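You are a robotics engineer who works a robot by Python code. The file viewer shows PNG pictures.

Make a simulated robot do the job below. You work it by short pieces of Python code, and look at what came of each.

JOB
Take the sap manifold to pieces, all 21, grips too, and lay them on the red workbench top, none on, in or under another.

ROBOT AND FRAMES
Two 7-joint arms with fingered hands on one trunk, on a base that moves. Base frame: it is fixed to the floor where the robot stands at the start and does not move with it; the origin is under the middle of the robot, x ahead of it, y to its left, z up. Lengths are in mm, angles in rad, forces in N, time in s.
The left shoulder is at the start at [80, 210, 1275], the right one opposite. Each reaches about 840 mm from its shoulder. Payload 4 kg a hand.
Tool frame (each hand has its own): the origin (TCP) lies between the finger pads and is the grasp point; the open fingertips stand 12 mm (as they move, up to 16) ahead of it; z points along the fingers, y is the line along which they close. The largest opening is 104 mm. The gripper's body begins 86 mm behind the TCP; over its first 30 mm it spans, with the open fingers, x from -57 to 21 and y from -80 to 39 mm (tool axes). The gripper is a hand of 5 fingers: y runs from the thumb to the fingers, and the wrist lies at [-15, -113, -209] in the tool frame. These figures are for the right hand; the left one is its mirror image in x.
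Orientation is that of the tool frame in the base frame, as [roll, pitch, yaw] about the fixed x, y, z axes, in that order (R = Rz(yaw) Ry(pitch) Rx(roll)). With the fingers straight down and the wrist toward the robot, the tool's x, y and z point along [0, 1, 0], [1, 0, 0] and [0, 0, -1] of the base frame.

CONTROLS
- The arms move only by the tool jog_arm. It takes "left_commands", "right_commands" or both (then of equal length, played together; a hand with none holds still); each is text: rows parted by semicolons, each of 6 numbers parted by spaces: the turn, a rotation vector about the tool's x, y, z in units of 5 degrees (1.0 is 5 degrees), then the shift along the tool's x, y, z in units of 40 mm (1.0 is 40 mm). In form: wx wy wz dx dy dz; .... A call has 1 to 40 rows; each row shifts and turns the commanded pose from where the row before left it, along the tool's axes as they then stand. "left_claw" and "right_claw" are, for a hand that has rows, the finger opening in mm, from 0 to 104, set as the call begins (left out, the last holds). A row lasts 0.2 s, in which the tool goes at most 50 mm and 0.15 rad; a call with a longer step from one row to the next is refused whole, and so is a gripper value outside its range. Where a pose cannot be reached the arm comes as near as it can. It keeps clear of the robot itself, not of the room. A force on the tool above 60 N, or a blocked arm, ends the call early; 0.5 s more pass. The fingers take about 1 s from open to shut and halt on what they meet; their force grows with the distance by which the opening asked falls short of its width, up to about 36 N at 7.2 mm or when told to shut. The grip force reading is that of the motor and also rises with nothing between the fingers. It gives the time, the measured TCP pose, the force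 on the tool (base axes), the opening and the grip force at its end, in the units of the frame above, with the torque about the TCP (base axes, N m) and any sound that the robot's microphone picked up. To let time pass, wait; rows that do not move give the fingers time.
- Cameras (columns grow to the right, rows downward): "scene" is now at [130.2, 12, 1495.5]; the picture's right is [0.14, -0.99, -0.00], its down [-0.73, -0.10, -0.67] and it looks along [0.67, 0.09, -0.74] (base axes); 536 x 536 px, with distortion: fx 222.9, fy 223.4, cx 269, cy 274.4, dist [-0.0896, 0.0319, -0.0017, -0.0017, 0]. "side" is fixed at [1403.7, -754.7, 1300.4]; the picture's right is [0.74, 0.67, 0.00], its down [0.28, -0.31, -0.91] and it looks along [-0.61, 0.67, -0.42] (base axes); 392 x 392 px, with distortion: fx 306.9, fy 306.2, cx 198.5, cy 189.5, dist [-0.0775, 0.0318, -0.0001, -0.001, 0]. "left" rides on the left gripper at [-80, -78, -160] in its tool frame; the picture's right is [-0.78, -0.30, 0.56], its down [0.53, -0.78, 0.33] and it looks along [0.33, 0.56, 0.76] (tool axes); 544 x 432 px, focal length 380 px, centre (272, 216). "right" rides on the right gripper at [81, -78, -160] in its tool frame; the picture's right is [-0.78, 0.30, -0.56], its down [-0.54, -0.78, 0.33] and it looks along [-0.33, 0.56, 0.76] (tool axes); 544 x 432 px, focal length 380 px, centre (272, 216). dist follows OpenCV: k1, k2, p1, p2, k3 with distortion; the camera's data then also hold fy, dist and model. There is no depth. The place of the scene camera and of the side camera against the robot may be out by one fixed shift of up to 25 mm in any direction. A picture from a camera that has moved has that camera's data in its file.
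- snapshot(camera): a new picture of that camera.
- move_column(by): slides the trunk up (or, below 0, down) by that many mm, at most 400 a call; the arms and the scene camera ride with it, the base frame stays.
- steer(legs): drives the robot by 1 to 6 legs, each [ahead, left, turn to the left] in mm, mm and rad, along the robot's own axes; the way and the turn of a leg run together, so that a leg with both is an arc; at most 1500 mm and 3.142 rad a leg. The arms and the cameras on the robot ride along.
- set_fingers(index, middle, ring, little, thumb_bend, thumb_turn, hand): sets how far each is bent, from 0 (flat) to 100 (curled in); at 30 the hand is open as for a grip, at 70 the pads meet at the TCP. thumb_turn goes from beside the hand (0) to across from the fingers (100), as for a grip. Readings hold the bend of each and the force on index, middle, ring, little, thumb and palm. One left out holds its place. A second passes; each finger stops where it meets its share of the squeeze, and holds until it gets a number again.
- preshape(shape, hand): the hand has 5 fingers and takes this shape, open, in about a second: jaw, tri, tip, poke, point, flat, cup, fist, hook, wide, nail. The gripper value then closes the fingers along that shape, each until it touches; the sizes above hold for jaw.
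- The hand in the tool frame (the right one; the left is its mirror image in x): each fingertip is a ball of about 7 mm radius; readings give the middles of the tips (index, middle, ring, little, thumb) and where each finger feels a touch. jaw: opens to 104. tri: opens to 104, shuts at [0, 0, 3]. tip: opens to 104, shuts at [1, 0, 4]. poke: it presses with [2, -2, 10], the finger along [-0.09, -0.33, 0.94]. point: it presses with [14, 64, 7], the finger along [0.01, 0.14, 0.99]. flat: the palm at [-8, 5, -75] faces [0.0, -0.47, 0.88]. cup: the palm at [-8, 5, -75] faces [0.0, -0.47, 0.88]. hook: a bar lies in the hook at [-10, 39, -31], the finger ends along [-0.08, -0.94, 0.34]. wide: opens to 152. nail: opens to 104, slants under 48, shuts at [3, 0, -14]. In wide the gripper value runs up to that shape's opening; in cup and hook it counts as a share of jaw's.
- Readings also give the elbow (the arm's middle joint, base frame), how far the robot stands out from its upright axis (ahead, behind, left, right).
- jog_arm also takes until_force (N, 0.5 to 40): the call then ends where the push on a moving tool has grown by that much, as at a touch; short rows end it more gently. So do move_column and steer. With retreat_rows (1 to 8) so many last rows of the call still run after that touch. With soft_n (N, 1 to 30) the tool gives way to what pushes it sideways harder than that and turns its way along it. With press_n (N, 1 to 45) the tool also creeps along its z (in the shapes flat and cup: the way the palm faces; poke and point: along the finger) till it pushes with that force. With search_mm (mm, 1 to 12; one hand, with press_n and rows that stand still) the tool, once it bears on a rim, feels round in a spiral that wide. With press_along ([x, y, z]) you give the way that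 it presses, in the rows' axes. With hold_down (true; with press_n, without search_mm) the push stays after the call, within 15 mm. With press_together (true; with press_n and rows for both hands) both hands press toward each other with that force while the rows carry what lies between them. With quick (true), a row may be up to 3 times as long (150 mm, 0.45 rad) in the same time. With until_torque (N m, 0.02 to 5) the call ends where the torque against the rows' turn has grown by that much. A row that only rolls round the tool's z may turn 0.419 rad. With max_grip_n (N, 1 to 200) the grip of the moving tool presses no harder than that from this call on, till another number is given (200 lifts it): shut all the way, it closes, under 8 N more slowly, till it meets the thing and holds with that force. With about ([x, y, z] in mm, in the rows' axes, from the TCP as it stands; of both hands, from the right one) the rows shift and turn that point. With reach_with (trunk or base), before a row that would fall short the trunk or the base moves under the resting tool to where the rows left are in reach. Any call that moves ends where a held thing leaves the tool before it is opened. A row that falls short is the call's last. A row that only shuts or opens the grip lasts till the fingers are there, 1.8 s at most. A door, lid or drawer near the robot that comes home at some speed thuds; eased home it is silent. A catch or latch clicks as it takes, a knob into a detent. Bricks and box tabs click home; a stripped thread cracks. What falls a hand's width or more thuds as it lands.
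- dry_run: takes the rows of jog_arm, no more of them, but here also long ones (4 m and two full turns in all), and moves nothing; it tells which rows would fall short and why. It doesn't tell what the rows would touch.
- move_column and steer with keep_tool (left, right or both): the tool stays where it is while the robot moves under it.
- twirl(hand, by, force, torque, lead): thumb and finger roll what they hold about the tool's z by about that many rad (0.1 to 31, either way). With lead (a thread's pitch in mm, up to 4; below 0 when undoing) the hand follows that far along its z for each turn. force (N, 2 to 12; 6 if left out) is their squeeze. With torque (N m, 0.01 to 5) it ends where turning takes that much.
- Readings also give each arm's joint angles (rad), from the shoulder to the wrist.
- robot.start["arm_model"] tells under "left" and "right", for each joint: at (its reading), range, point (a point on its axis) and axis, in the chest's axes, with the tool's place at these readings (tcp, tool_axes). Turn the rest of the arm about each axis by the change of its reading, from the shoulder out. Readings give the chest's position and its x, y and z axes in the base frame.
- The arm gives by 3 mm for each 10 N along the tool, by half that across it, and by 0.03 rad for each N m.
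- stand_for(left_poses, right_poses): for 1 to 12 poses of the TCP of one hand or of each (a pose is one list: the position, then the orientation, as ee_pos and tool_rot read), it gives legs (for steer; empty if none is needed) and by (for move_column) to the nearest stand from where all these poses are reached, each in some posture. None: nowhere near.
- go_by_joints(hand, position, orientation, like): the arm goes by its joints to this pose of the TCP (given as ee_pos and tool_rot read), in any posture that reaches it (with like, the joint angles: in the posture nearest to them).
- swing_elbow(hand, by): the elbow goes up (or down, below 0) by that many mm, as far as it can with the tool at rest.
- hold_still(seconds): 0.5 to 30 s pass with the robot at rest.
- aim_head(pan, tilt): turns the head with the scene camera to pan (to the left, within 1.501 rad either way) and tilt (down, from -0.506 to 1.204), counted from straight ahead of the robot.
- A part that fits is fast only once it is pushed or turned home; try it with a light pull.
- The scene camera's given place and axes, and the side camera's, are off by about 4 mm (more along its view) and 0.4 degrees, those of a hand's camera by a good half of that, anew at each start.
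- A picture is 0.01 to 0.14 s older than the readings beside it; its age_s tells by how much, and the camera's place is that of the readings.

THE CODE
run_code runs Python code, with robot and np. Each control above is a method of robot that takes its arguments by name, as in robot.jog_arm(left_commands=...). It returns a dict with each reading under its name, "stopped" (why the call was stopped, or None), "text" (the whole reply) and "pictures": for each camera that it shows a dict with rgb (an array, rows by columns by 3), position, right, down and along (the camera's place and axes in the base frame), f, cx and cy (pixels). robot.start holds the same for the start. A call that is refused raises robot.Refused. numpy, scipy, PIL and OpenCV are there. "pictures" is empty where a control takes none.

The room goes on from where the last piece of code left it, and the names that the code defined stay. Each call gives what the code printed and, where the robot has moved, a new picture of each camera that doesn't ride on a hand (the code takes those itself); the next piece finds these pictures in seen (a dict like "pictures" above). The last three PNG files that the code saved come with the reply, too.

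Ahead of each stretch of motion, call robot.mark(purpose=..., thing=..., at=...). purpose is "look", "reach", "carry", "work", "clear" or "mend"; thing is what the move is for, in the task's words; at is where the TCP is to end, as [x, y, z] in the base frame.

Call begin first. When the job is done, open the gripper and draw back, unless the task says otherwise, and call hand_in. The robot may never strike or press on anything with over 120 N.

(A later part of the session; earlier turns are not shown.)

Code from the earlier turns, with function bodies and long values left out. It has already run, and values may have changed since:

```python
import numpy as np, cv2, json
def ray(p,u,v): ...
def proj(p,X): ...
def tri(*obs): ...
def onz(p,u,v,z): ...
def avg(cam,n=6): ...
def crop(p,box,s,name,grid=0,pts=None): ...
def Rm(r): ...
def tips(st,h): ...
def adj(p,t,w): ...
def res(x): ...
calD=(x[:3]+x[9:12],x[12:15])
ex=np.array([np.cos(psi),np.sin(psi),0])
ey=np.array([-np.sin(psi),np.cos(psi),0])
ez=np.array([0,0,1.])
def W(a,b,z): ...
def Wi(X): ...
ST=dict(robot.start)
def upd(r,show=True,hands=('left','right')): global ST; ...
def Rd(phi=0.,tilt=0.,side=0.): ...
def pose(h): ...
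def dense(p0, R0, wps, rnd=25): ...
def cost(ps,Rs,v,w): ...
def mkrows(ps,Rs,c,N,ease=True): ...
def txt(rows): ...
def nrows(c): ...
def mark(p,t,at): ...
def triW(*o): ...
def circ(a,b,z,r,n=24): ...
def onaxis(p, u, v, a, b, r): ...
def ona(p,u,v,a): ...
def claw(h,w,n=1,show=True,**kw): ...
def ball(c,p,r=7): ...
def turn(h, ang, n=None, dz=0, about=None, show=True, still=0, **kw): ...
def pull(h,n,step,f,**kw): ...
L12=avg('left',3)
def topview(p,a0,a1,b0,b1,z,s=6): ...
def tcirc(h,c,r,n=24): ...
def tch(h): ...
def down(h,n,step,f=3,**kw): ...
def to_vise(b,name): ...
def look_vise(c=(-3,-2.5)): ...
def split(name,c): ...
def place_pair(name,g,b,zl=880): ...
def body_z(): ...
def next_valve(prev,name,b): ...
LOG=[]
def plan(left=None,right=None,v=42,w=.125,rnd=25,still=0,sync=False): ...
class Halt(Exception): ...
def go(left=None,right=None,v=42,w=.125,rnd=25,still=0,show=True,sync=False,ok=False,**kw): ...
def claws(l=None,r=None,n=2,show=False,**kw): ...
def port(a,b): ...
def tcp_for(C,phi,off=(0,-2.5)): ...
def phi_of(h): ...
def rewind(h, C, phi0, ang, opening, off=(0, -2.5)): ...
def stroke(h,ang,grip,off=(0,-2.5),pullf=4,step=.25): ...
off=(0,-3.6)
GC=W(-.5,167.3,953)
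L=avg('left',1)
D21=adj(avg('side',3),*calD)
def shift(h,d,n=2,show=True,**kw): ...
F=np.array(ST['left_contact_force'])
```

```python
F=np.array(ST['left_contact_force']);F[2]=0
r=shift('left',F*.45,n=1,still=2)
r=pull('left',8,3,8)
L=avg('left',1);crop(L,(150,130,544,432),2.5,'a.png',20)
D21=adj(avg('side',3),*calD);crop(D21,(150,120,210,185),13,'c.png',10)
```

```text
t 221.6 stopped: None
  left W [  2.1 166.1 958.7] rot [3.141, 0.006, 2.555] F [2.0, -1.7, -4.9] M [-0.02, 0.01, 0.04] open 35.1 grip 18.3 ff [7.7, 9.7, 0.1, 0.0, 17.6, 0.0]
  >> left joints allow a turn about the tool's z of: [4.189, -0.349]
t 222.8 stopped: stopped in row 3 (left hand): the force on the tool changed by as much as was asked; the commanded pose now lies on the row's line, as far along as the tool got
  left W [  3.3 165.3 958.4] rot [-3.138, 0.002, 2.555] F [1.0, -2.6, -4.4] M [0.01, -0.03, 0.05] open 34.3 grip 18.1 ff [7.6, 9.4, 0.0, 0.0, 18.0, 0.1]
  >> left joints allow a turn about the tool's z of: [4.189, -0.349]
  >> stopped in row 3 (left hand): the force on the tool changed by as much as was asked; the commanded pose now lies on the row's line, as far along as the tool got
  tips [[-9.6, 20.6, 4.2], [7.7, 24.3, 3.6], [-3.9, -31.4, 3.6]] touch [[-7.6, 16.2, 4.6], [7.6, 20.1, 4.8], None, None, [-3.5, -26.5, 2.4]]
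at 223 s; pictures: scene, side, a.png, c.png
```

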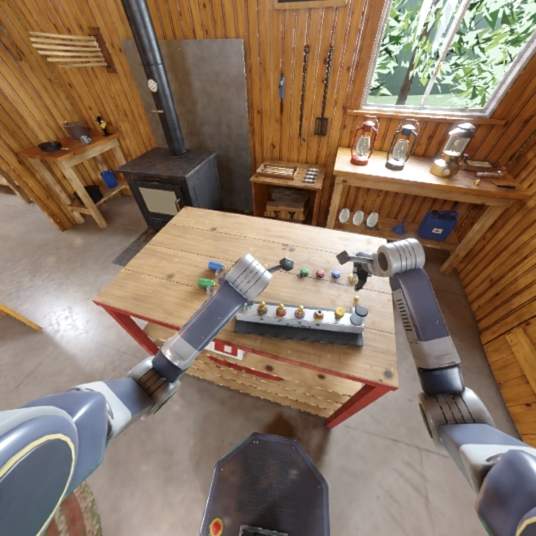

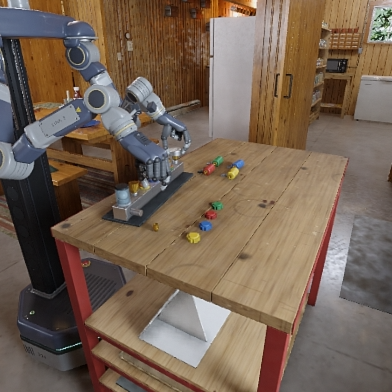

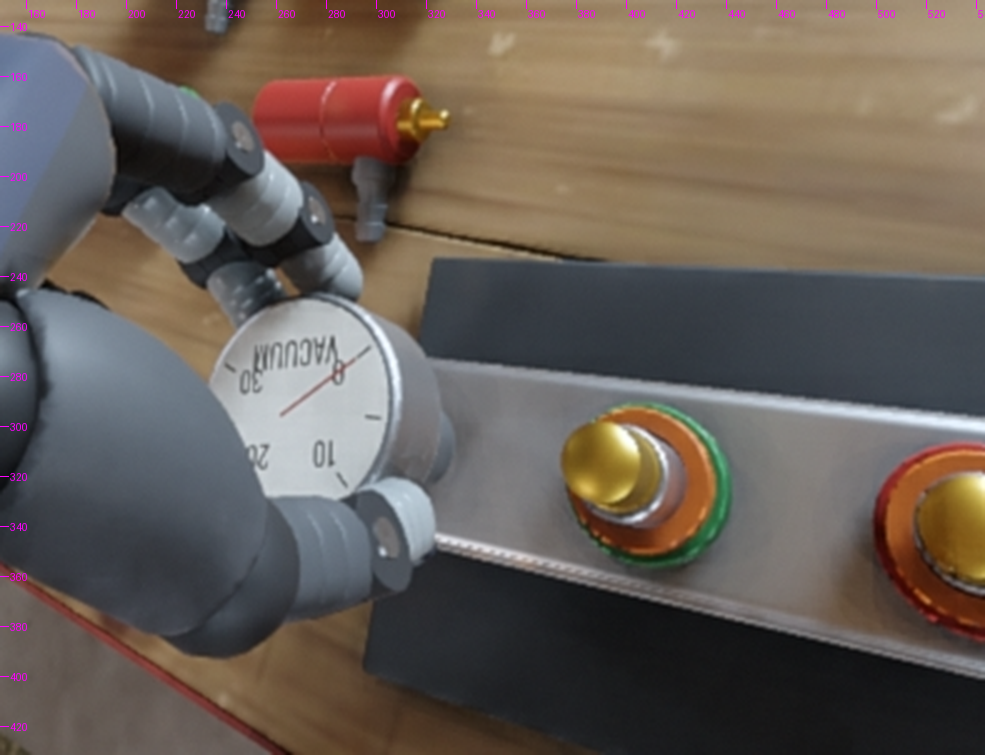

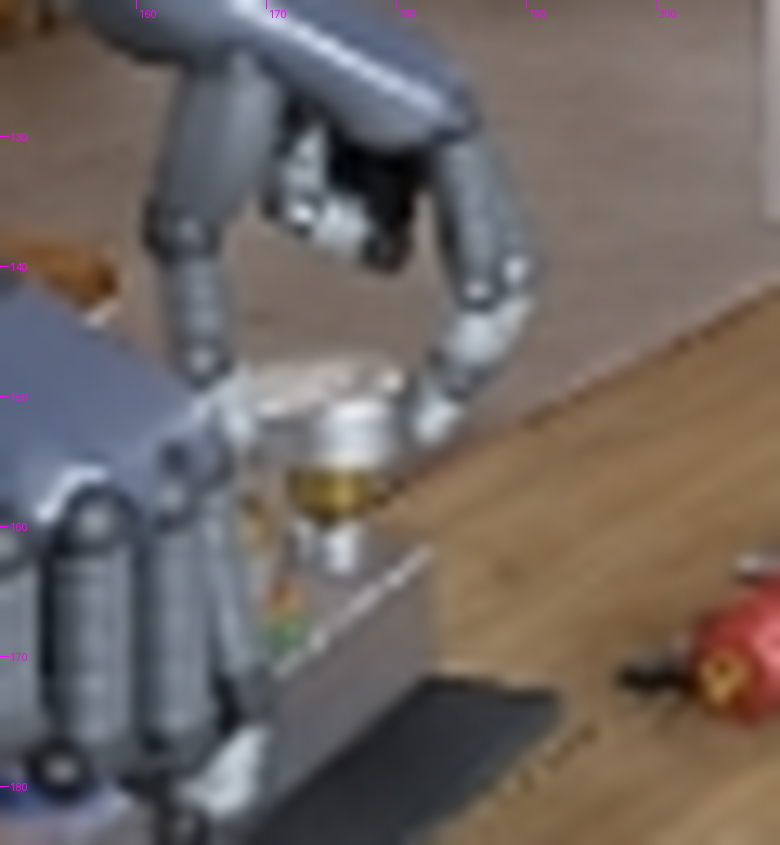

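```python
def rewind(h,C,phi0,ang,opening,off=(0,-3)):
    claws(**{h[0]:opening},n=1)
    dphi=(phi_of(h)-phi0-ang+np.pi)%(2*np.pi)-np.pi
    tot=ang+dphi
    n=int(np.ceil(tot/.33))+1;wt=np.ones(n);wt[0]=wt[-1]=.5;wt/=wt.sum()
    rows=[np.array([0,0,tot*k/np.radians(5),0,0,0]) for k in wt]
    r=robot.jog_arm(**{h+'_commands':txt(rows)},about=[off[0],off[1],0],until_torque=.6);LOG.append(r['text']);upd(r,1,[h])
    if r['stopped']: raise Halt(r['stopped'])
def stroke(h,C,phi0,ang,grip,off=(0,-3),pullf=4,step=.25,soft=3):
    r=go(**{h:[(tcp_for(C,phi0,off),Rd(phi0))],h+'_claw':0},still=3,max_grip_n=grip,ok=True);tch(h)
    z0=pose(h)[0][2]
    kw=dict(soft_n=soft) if soft else {}
    r=turn(h,ang,n=int(np.ceil(ang/step)),about=[off[0],off[1],0],press_n=pullf,press_along=[0,0,-1],**kw);LOG.append(r['text']);tch(h)
    dz=pose(h)[0][2]-z0;print('  rose',round(dz,1));return r,dz
GC=W(-3,168.2,954)
mark('work','vacuum gauge',GC+5*ez)
rewind('left',GC,-2.4,3.0,66,off=(4,-4))
r,dz=stroke('left',GC,-2.4,3.0,18)
L=avg('left',1);crop(L,(150,130,544,432),2.5,'a.png',20)
D21=adj(avg('side',3),*calD);crop(D21,(150,120,210,185),13,'c.png',10)
```

```text
t 227.8 stopped: None
  left W [ -9.  167.4 958.5] rot [-3.139, -0.001, -0.45] F [0.2, -0.4, 0.8] M [0.01, -0.04, 0.02] open 68.6 grip 0.0 ff [0.0, 0.0, 0.0, 0.0, 0.0, 0.1]
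  >> left joints allow a turn about the tool's z of: [1.222, -3.316]
t 229.0 stopped: None
  left W [ -4.8 166.8 953.9] rot [3.142, 0.0, -0.444] F [-0.4, -0.7, -0.2] M [-0.04, 0.01, 0.01] open 42.3 grip 0.0 ff [0.9, 0.5, 0.0, 0.1, 0.6, 0.0]
  >> left joints allow a turn about the tool's z of: [1.222, -3.316]
  tips [[-9.3, 25.2, 3.5], [8.1, 26.9, 5.2], [0.5, -33.7, 3.6]] touch [[-7.1, 20.1, 4.1], [6.4, 20.8, 3.7], None, None, [-0.3, -26.5, 2.8]]
t 232.0 stopped: None
  left W [  0.7 171.  957. ] rot [3.139, 0.012, 2.562] F [2.5, -2.5, -1.4] M [-0.11, -0.07, 0.02] open 35.5 grip 17.9 ff [9.9, 8.4, 0.0, 0.0, 18.7, 0.0]
  >> left joints allow a turn about the tool's z of: [4.189, -0.349]
  tips [[-8.8, 22.9, 3.9], [8.1, 24.7, 3.9], [-0.1, -31.3, 3.2]] touch [[-8.1, 18.8, 4.5], [6.7, 20.0, 3.9], None, None, [0.3, -25.4, 2.7]]
  rose 3.1
at 232 s; pictures: scene, side, a.png, c.png
```

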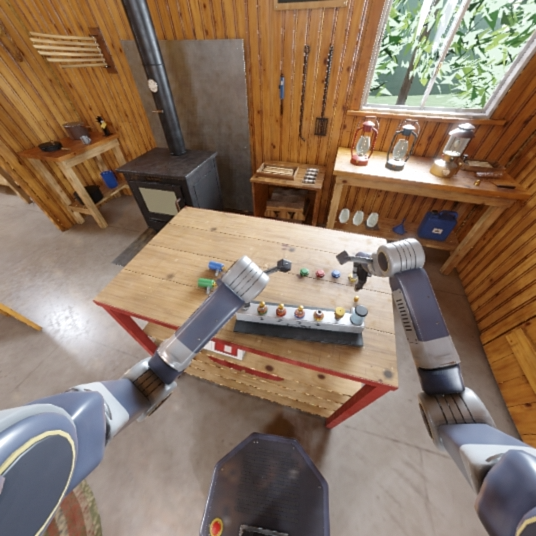

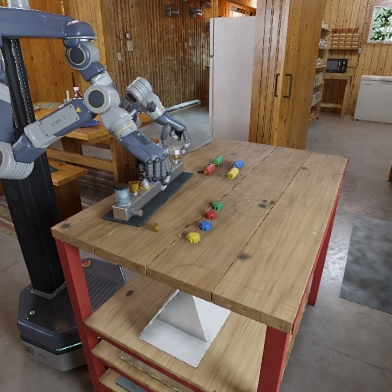

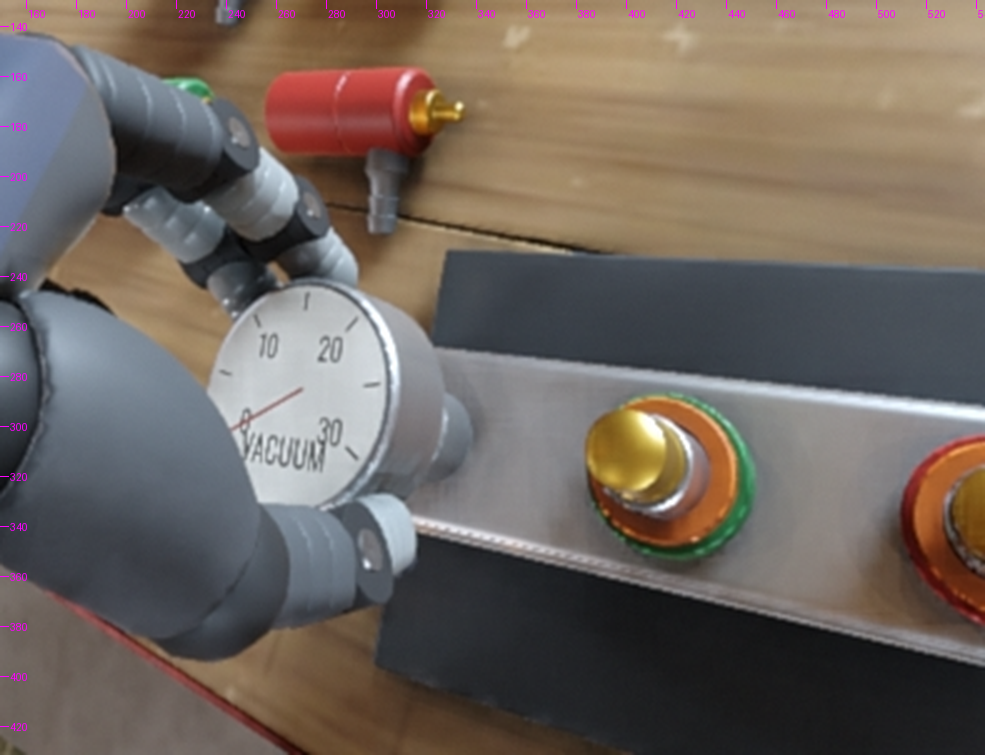

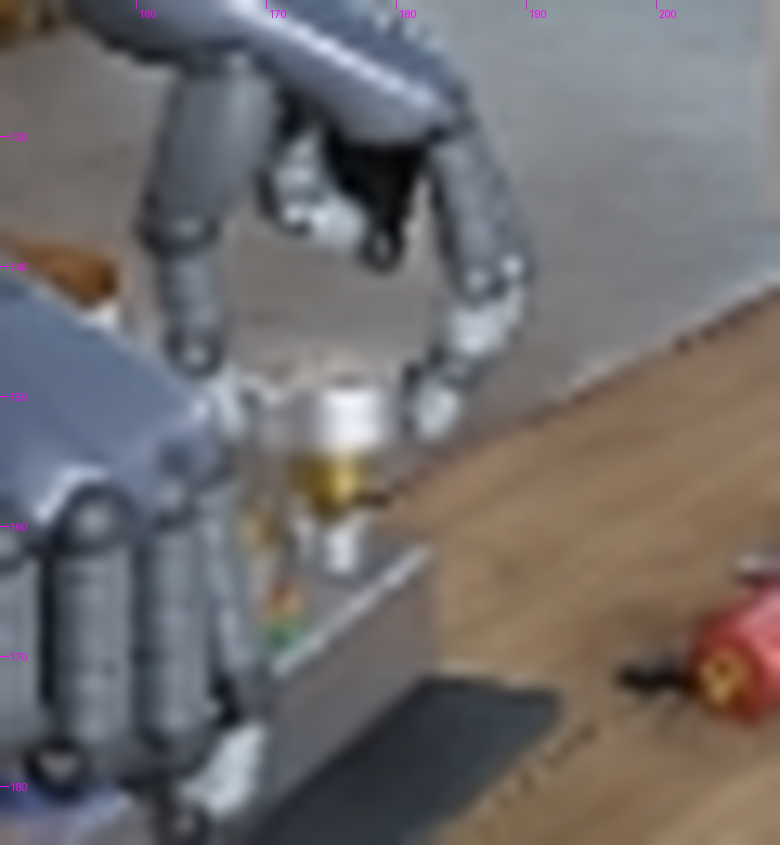

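```python
mark('work','vacuum gauge',GC+35*ez)
r=pull('left',8,4,8)
L=avg('left',1);crop(L,(150,130,544,432),2.5,'a.png',20)
D21=adj(avg('side',4),*calD);crop(D21,(150,115,210,180),13,'c.png',10)
```

```text
t 233.9 stopped: None
  left W [  0.2 170.8 988.6] rot [-3.14, 0.0, 2.553] F [-0.7, -0.3, -0.9] M [-0.02, -0.03, 0.02] open 35.8 grip 18.3 ff [9.3, 8.6, 0.1, 0.0, 17.4, 0.0]
  >> left joints allow a turn about the tool's z of: [4.189, -0.175]
  tips [[-8.8, 22.9, 3.9], [9.2, 23.8, 3.3], [0.5, -31.0, 3.6]] touch [[-7.3, 18.7, 4.2], [8.3, 20.4, 3.5], None, None, [0.9, -25.3, 3.5]]
at 234 s; pictures: scene, side, a.png, c.png
```

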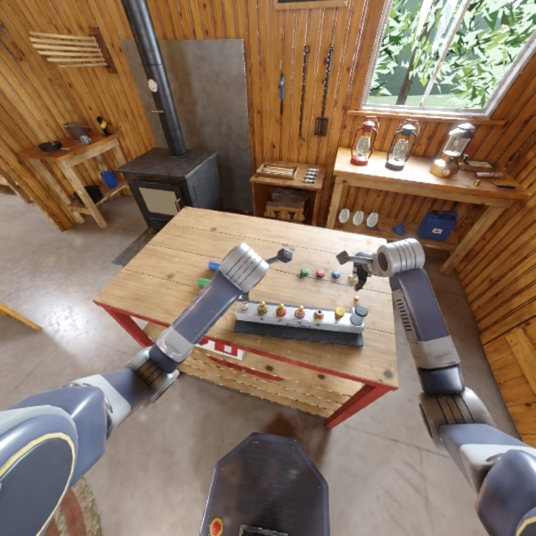

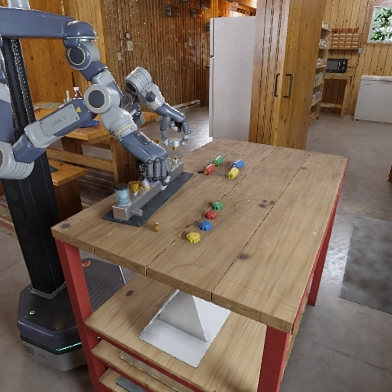

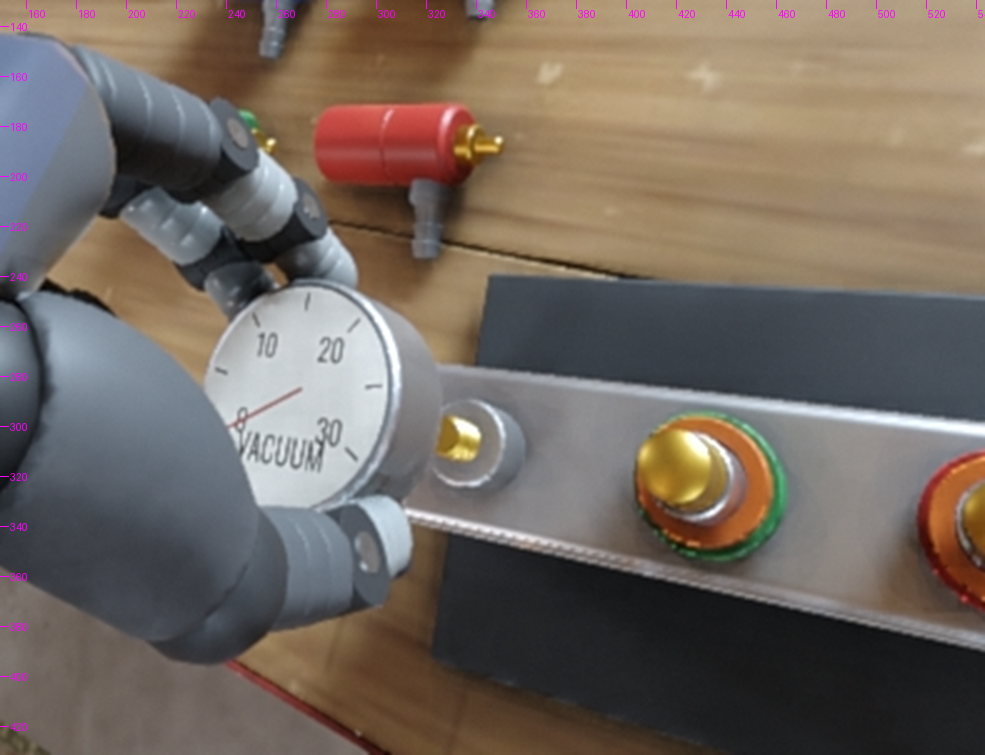

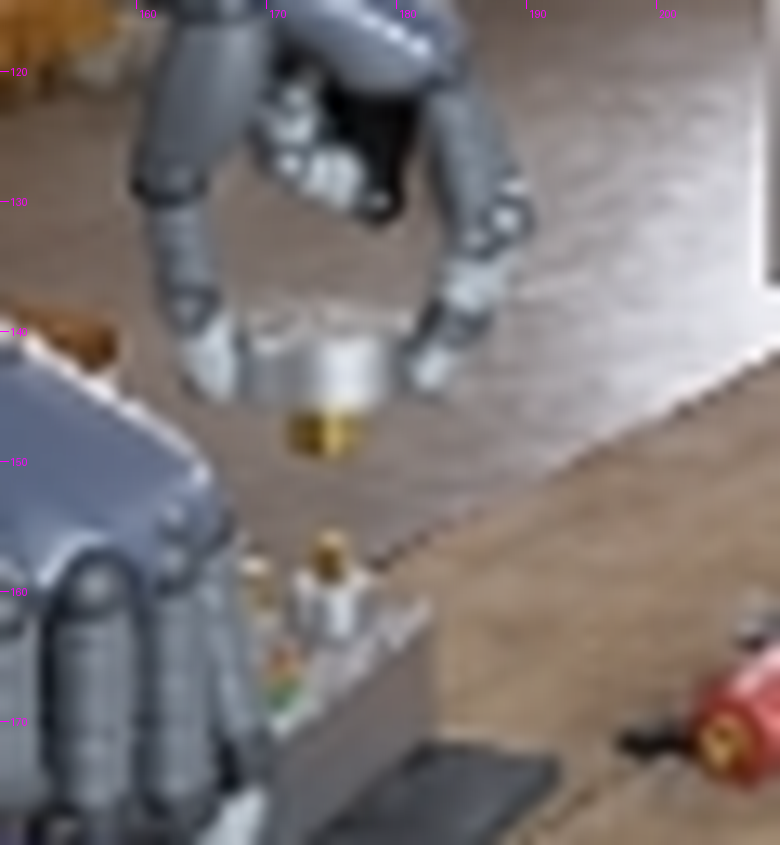

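```python
mark('carry','vacuum gauge',W(5,280,893))
tl=[(W(2,230,990),Rd(.3)),(W(5,280,945),Rd()),(W(5,280,903),Rd())]
tr=[(W(45,-70,985),Rd()),(W(-1.5,-1,985),Rd()),(W(-1.5,-1,962),Rd())]
r=go(tl,tr,sync=True)
r=down('left',8,2.5,f=3);tch('left')
R22=avg('right',2)
print('blue dome',Wi(onz(R22,0,0,940)))
pts=np.vstack([circ(-2,b,940,7.5,12) for b in(0,56)]+[circ(-2,b,917,14,24) for b in(0,56,-56)])
crop(R22,(80,180,380,432),3.5,'a.png',20,pts)
```

```text
t 236.6 stopped: None
  left W [  4.9 280.  903.1] rot [3.139, 0.004, 1.957] F [-0.5, 0.5, -1.0] M [-0.01, 0.0, -0.04] open 36.0 grip 18.2 ff [10.1, 8.9, 0.0, 0.1, 18.2, 0.1]
  right W [ -2.8  -0.4 963.6] rot [3.137, 0.005, 1.953] F [-0.4, -0.1, 0.3] M [-0.01, 0.05, -0.01] open 34.1 grip 0.0 ff [0.0, 0.0, 0.0, 0.1, 0.0, 0.0]
  >> left joints allow a turn about the tool's z of: [3.316, -1.571]
  >> right joints allow a turn about the tool's z of: [2.793, -3.665]
t 238.9 stopped: stopped in row 8 (left hand): the force on the tool changed by as much as was asked; the commanded pose now lies on the row's line, as far along as the tool got
  left W [  3.8 281.  887.1] rot [3.139, 0.004, 1.957] F [1.1, 0.3, -1.1] M [0.01, -0.02, 0.0] open 35.9 grip 18.2 ff [9.8, 8.7, 0.1, 0.0, 17.5, 0.0]
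  >> left joints allow a turn about the tool's z of: [3.316, -1.571]
  >> stopped in row 8 (left hand): the force on the tool changed by as much as was asked; the commanded pose now lies on the row's line, as far along as the tool got
  tips [[-8.8, 22.9, 3.9], [8.7, 23.8, 4.0], [-0.5, -30.8, 3.0]] touch [[-7.2, 19.1, 3.4], [8.8, 19.4, 3.8], None, None, [-0.3, -26.1, 3.1]]
blue dome [ 67.4 177.7 940. ]
at 239 s; pictures: scene, side, a.png
```

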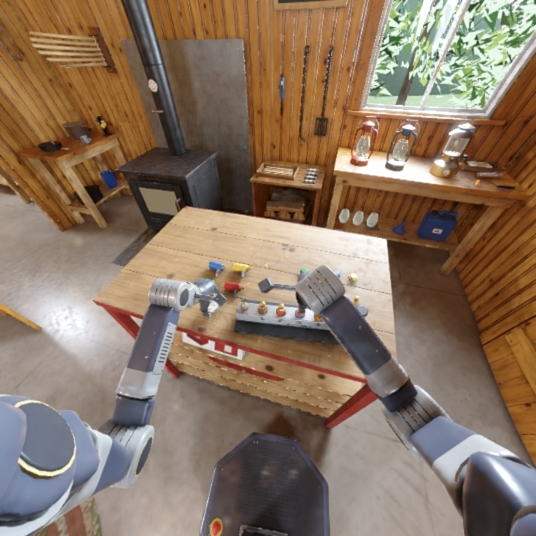

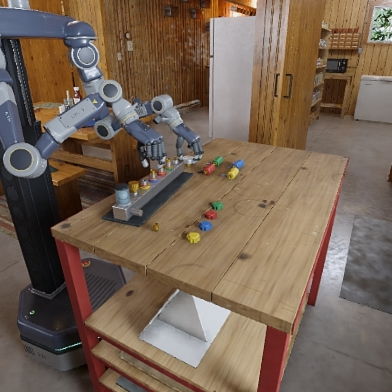

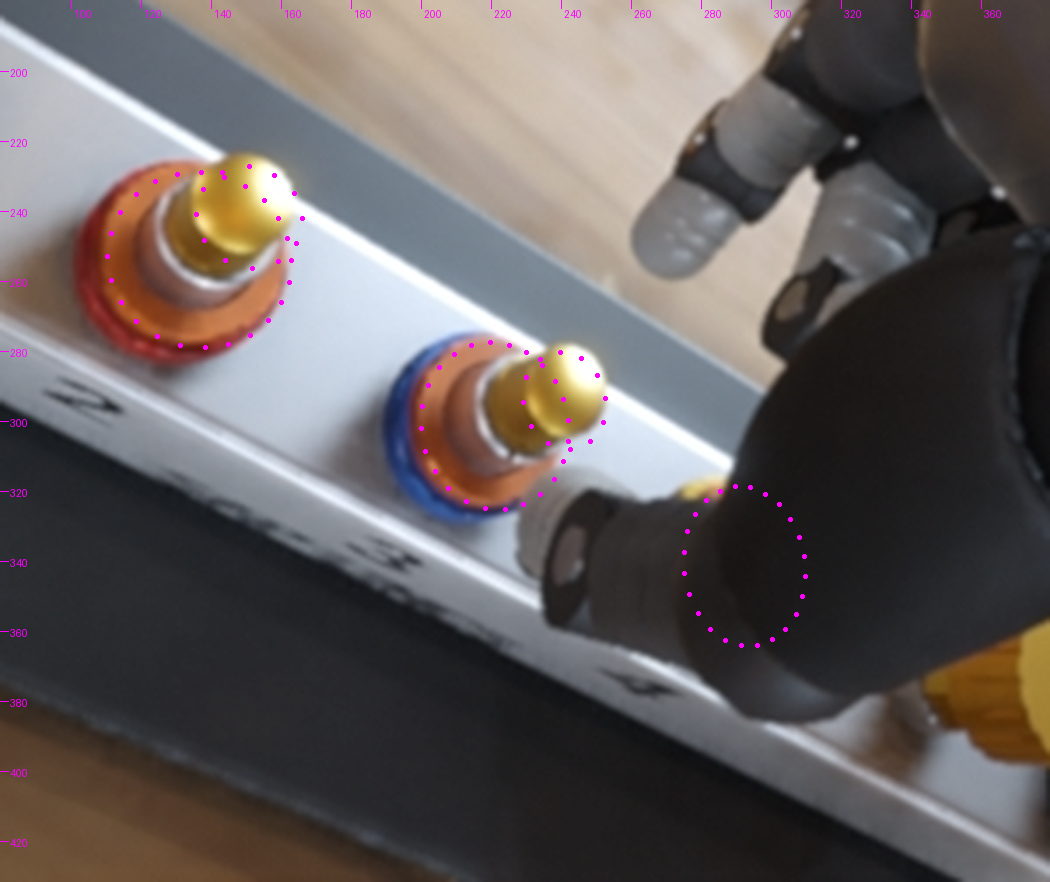

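```python
pl,_=pose('left')
mark('clear','vacuum gauge',pl+70*ez)
claws(l=62)
mark('reach','brass insert 3',W(-1,.3,939.5))
r=go([(pl+45*ez,Rd()),(W(3,260,975),Rd())],[(W(-1,.3,950),Rd()),(W(-1,.3,939.5),Rd())],v=30)
mark('work','brass insert 3',W(-1,0,965))
r=claw('right',0,3,max_grip_n=12);tch('right')
r=pull('right',5,4.6,8)
if r['stopped']: raise Halt('x')
r=upd(robot.preshape(shape='tip',hand='left'),0)
R22=avg('right',1);crop(R22,(130,200,350,400),3.5,'a.png',20)
L=avg('left',2);crop(L,(150,130,544,432),2.5,'b.png',20)
```

```text
t 242.6 stopped: None
  left W [  4.  258.5 973.6] rot [3.14, -0.004, 1.948] F [0.7, 0.4, -0.5] M [0.02, -0.02, 0.02] open 61.7 grip 0.1 ff [0.0, 0.1, 0.0, 0.1, 0.1, 0.1]
  right W [  0.8  -1.7 940.8] rot [3.139, -0.003, 1.951] F [0.3, 0.8, -0.3] M [-0.01, -0.03, 0.01] open 34.1 grip 0.0 ff [0.0, 0.1, 0.1, 0.0, 0.0, 0.0]
  >> left joints allow a turn about the tool's z of: [3.491, -1.047]
  >> right joints allow a turn about the tool's z of: [0.873, -3.665]
t 244.7 stopped: None
  right W [  0.7  -1.7 940.8] rot [3.139, -0.003, 1.951] F [-0.2, -0.2, 0.8] M [-0.02, -0.03, -0.01] open 12.6 grip 11.9 ff [8.9, 0.0, 0.1, 0.0, 9.1, 0.0]
  >> right joints allow a turn about the tool's z of: [0.873, -3.665]
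  tips [[1.4, 9.1, 3.5], [-8.1, -3.3, -51.8], [0.2, -16.1, 3.1]] touch [[0.2, 5.7, 4.0], None, None, None, [-0.2, -9.6, 3.0]]
t 246.2 stopped: None
  right W [  0.6  -1.2 961.9] rot [3.139, -0.003, 1.949] F [-0.5, -0.2, 0.2] M [0.01, -0.02, 0.02] open 12.5 grip 11.9 ff [9.7, 0.1, 0.0, 0.1, 9.9, 0.1]
  >> right joints allow a turn about the tool's z of: [0.873, -3.665]
  tips [[1.5, 8.9, 3.3], [-7.4, -2.2, -58.2], [0.3, -15.0, 2.4]] touch [[1.0, 4.4, 3.4], None, None, None, [-0.1, -10.1, 2.8]]
at 248 s; pictures: scene, side, a.png, b.png
```

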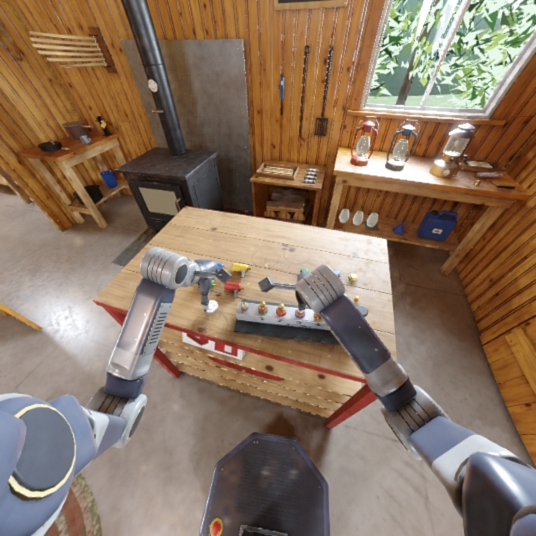

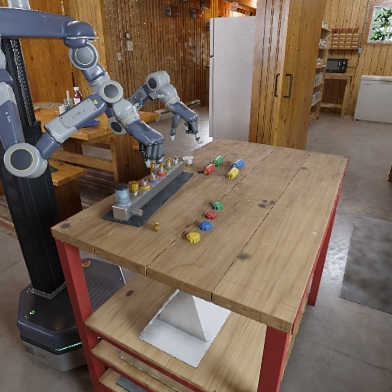

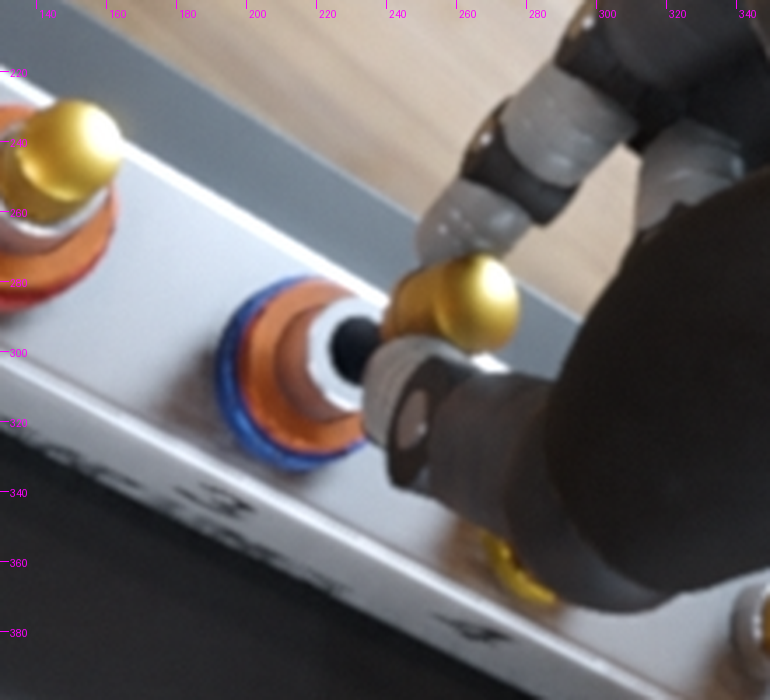

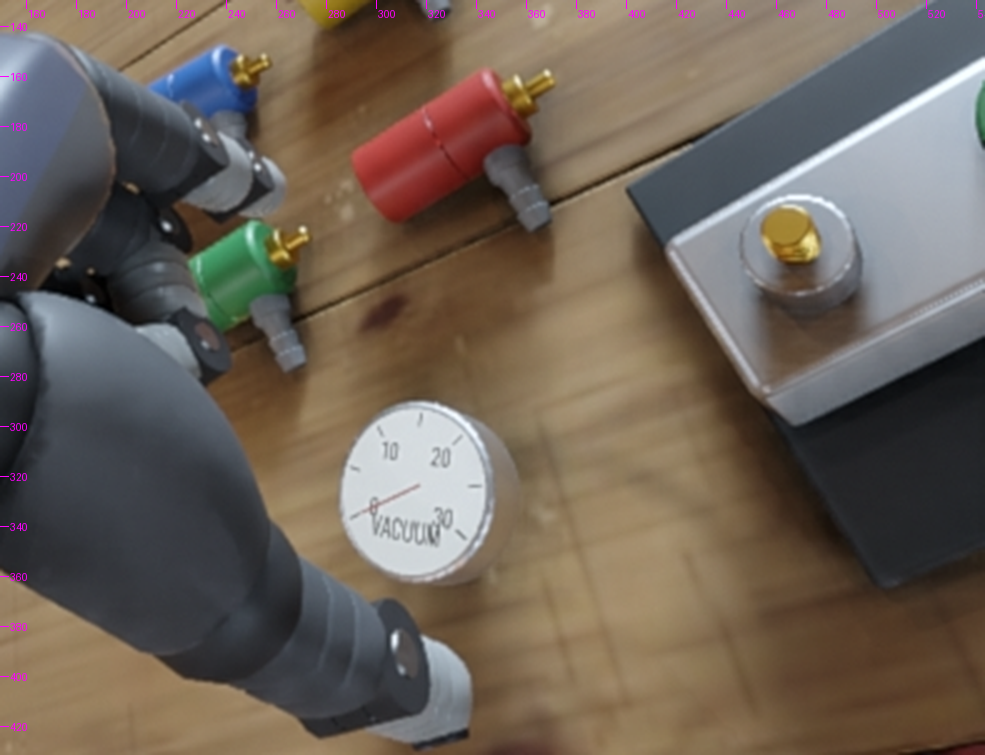

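```python
mark('carry','brass insert 3',W(108,-130,877))
tr=[(W(55,-25,968),Rd()),(W(108,-130,930),Rd()),(W(108,-130,884),Rd())]
tl=[(W(1,215,980),Rd()),(W(-1,113,980),Rd()),(W(-1,113,962),Rd())]
r=go(tl,tr,sync=True,left_claw=34)
r=down('right',6,2,f=2.5);tch('right')
L=avg('left',2)
pts=np.vstack([circ(-2,b,940,7.5,12) for b in(112,56)]+[circ(-2,b,917,14,24) for b in(112,56)])
crop(L,(200,180,500,432),3.5,'a.png',20,pts)
```

```text
t 250.9 stopped: None
  left W [ -1.5 111.9 960.9] rot [-3.139, -0.002, 1.958] F [0.1, 0.7, -0.1] M [0.04, 0.0, 0.03] open 31.7 grip 0.1 ff [0.1, 0.0, 0.1, 0.0, 0.0, 0.1]
  right W [ 108.6 -131.1  885.6] rot [-3.14, -0.001, 1.953] F [0.3, 0.2, 0.3] M [0.03, -0.01, 0.0] open 10.5 grip 5.5 ff [4.4, 0.0, 0.0, 0.0, 4.5, 0.1]
  >> left joints allow a turn about the tool's z of: [3.665, -0.873]
  >> right joints allow a turn about the tool's z of: [1.745, -1.745]
t 252.9 stopped: stopped in row 6 (right hand): the force on the tool changed by as much as was asked; the commanded pose now lies on the row's line, as far along as the tool got
  right W [ 107.2 -128.4  875.2] rot [-3.14, -0.001, 1.953] F [0.5, 0.1, 1.0] M [-0.03, 0.0, 0.01] open 11.9 grip 6.7 ff [5.2, 0.1, 0.0, 0.0, 5.2, 0.0]
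  >> right joints allow a turn about the tool's z of: [1.745, -1.745]
  >> stopped in row 6 (right hand): the force on the tool changed by as much as was asked; the commanded pose now lies on the row's line, as far along as the tool got
  tips [[0.4, 8.9, 3.3], [-7.4, -2.2, -58.2], [-0.9, -16.1, 2.0]] touch [[0.7, 4.9, 4.8], None, None, None, [-0.9, -10.0, 2.8]]
at 253 s; pictures: scene, side, a.png
```

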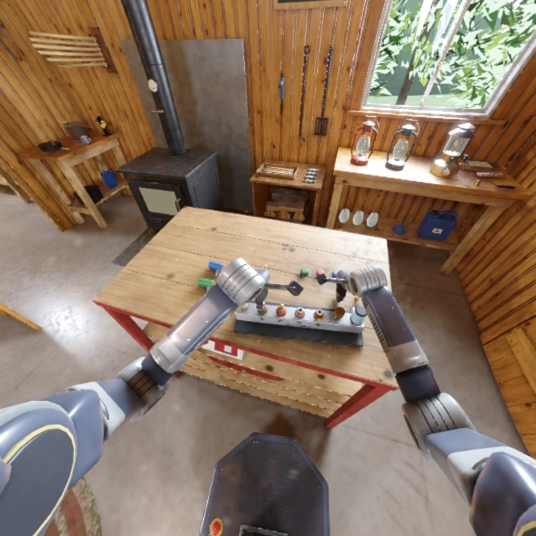

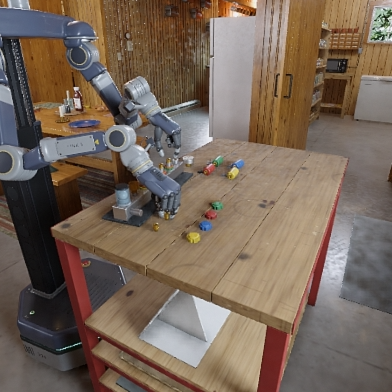

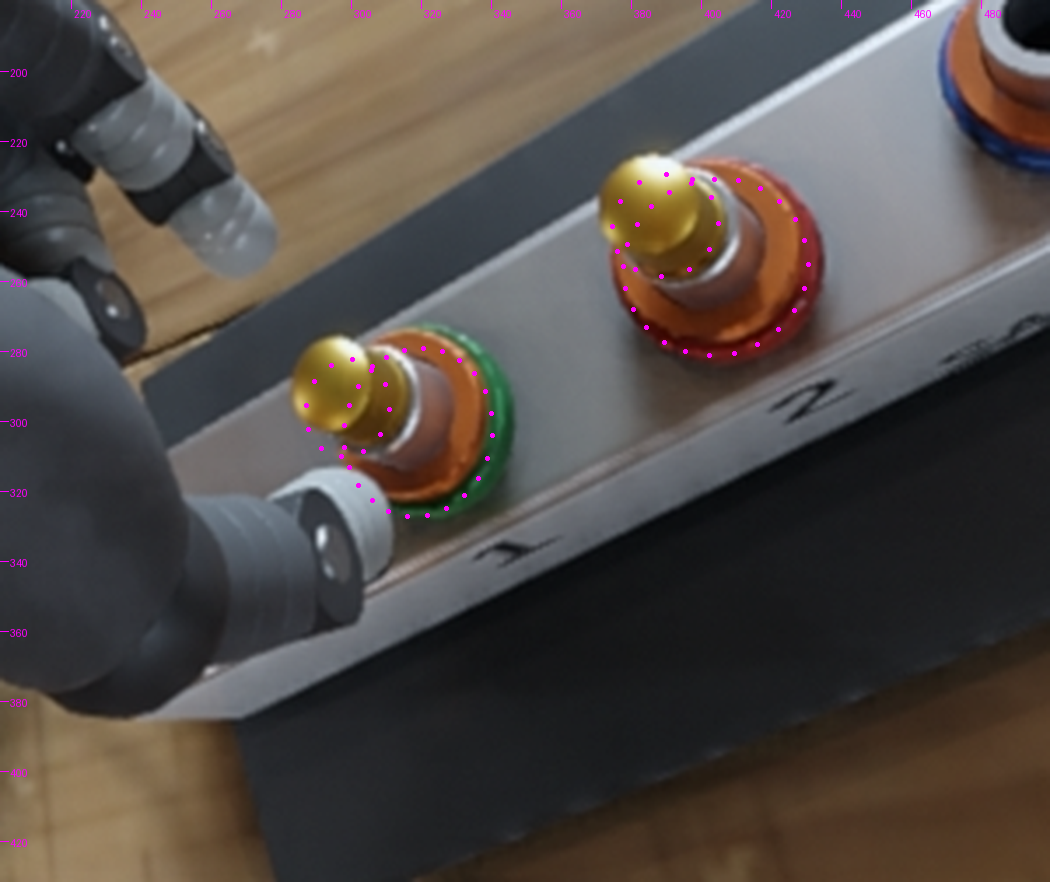

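```python
pr,_=pose('right')
mark('clear','brass insert 3',pr+60*ez)
claws(r=32)
mark('reach','brass insert 1',W(0,112,939.5))
r=go([(W(0,112,950),Rd()),(W(0,112,939.5),Rd())],[(pr+40*ez,Rd()),(W(95,-115,950),Rd())],v=30)
mark('work','brass insert 1',W(0,112,965))
r=claw('left',0,3,max_grip_n=10);tch('left')
r=pull('left',5,4.6,8)
L=avg('left',1);crop(L,(200,180,500,432),3,'a.png',20)
```

```text
t 256.0 stopped: None
  left W [ -0.7 111.7 938.2] rot [-3.138, -0.004, 1.948] F [0.0, -0.1, -0.4] M [0.0, -0.03, 0.0] open 31.7 grip 0.1 ff [0.0, 0.0, 0.0, 0.0, 0.0, 0.0]
  right W [  94.3 -115.5  949.8] rot [-3.14, -0.001, 1.953] F [0.6, -0.5, 0.4] M [0.01, -0.02, -0.04] open 33.9 grip 0.0 ff [0.1, 0.0, 0.0, 0.0, 0.0, 0.0]
  >> left joints allow a turn about the tool's z of: [3.665, -0.873]
  >> right joints allow a turn about the tool's z of: [2.094, -2.094]
t 257.9 stopped: None
  left W [ -0.1 112.1 940.1] rot [-3.138, -0.002, 1.948] F [-1.3, 0.4, 2.3] M [0.04, 0.01, -0.05] open 7.3 grip 9.8 ff [8.2, 0.0, 0.0, 0.0, 8.9, 0.0]
  >> left joints allow a turn about the tool's z of: [3.665, -0.873]
  tips [[-0.7, 9.5, 3.4], [8.0, -3.5, -54.7], [-0.3, -12.9, 2.5]] touch [[-1.9, 6.6, 4.4], None, None, None, [-1.3, -9.4, 3.8]]
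t 259.2 stopped: None
  left W [ -0.6 112.  961.5] rot [-3.138, -0.002, 1.948] F [-0.3, 0.0, -0.1] M [0.02, 0.04, 0.0] open 10.2 grip 4.9 ff [4.3, 0.1, 0.1, 0.0, 4.2, 0.0]
  >> left joints allow a turn about the tool's z of: [3.665, -0.873]
  tips [[-0.7, 9.5, 3.4], [7.4, -3.0, -56.7], [-0.2, -14.3, 3.2]] touch [[-2.3, 6.2, 4.2], None, None, None, [-2.1, -8.8, 3.6]]
at 259 s; pictures: scene, side, a.png
```

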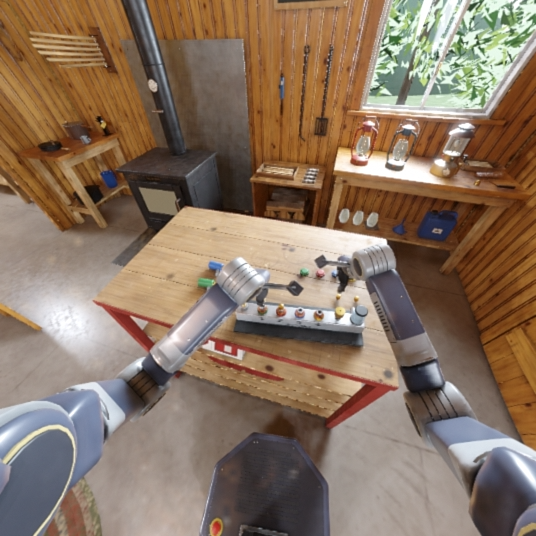

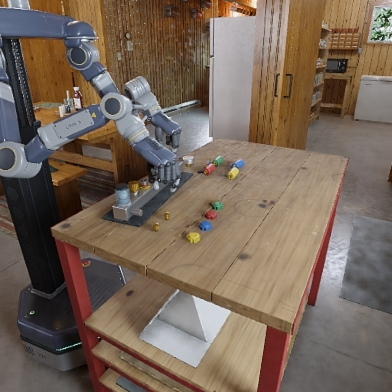

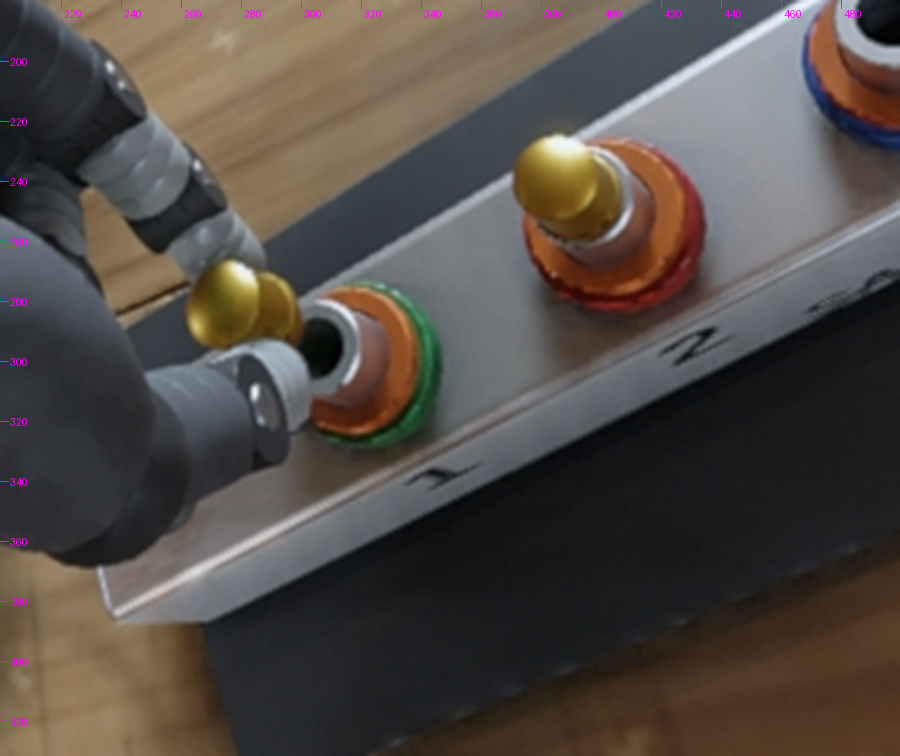

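```python
mark('carry','brass insert 1',W(108,130,877))
tl=[(W(60,122,968),Rd()),(W(108,130,930),Rd()),(W(108,130,883),Rd())]
tr=[(W(70,-100,975),Rd()),(W(5,-60,972),Rd()),(W(-1,-56.5,948),Rd())]
r=go(tl,tr,sync=True,right_claw=48)
r=down('left',6,2,f=2.5);tch('left')
R23=avg('right',5)
pts=np.vstack([circ(-2,b,z,r_,24) for b in(0,-56) for z,r_ in((928,9),(917,14),(908,16))])
crop(R23,(90,200,280,360),6.5,'a.png',10,pts)
crop(R23,(90,200,280,360),6.5,'b.png',10)
```

```text
t 261.5 stopped: None
  left W [109.2 131.7 883.4] rot [3.137, 0.0, 1.956] F [-0.1, 0.3, 0.2] M [-0.01, 0.02, -0.01] open 8.6 grip 4.3 ff [3.9, 0.0, 0.0, 0.0, 3.9, 0.1]
  right W [  0.9 -56.5 948.8] rot [3.14, 0.006, 1.952] F [0.2, 0.2, 0.3] M [0.01, -0.02, -0.02] open 47.3 grip 0.1 ff [0.0, 0.0, 0.0, 0.1, 0.1, 0.0]
  >> left joints allow a turn about the tool's z of: [1.745, -1.571]
  >> right joints allow a turn about the tool's z of: [0.873, -3.665]
t 263.5 stopped: stopped in row 6 (left hand): the force on the tool changed by as much as was asked; the commanded pose now lies on the row's line, as far along as the tool got
  left W [109.9 132.3 874.4] rot [3.137, 0.0, 1.956] F [-0.7, -0.7, 0.6] M [0.04, -0.01, 0.02] open 9.0 grip 6.0 ff [6.0, 0.0, 0.0, 0.1, 5.8, 0.0]
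  >> left joints allow a turn about the tool's z of: [1.745, -1.571]
  >> stopped in row 6 (left hand): the force on the tool changed by as much as was asked; the commanded pose now lies on the row's line, as far along as the tool got
  tips [[-0.7, 9.5, 3.4], [8.2, -1.8, -57.9], [-0.2, -14.3, 3.2]] touch [[-2.2, 6.1, 4.2], None, None, None, [-1.0, -8.6, 3.8]]
at 263 s; pictures: scene, side, a.png, b.png
```

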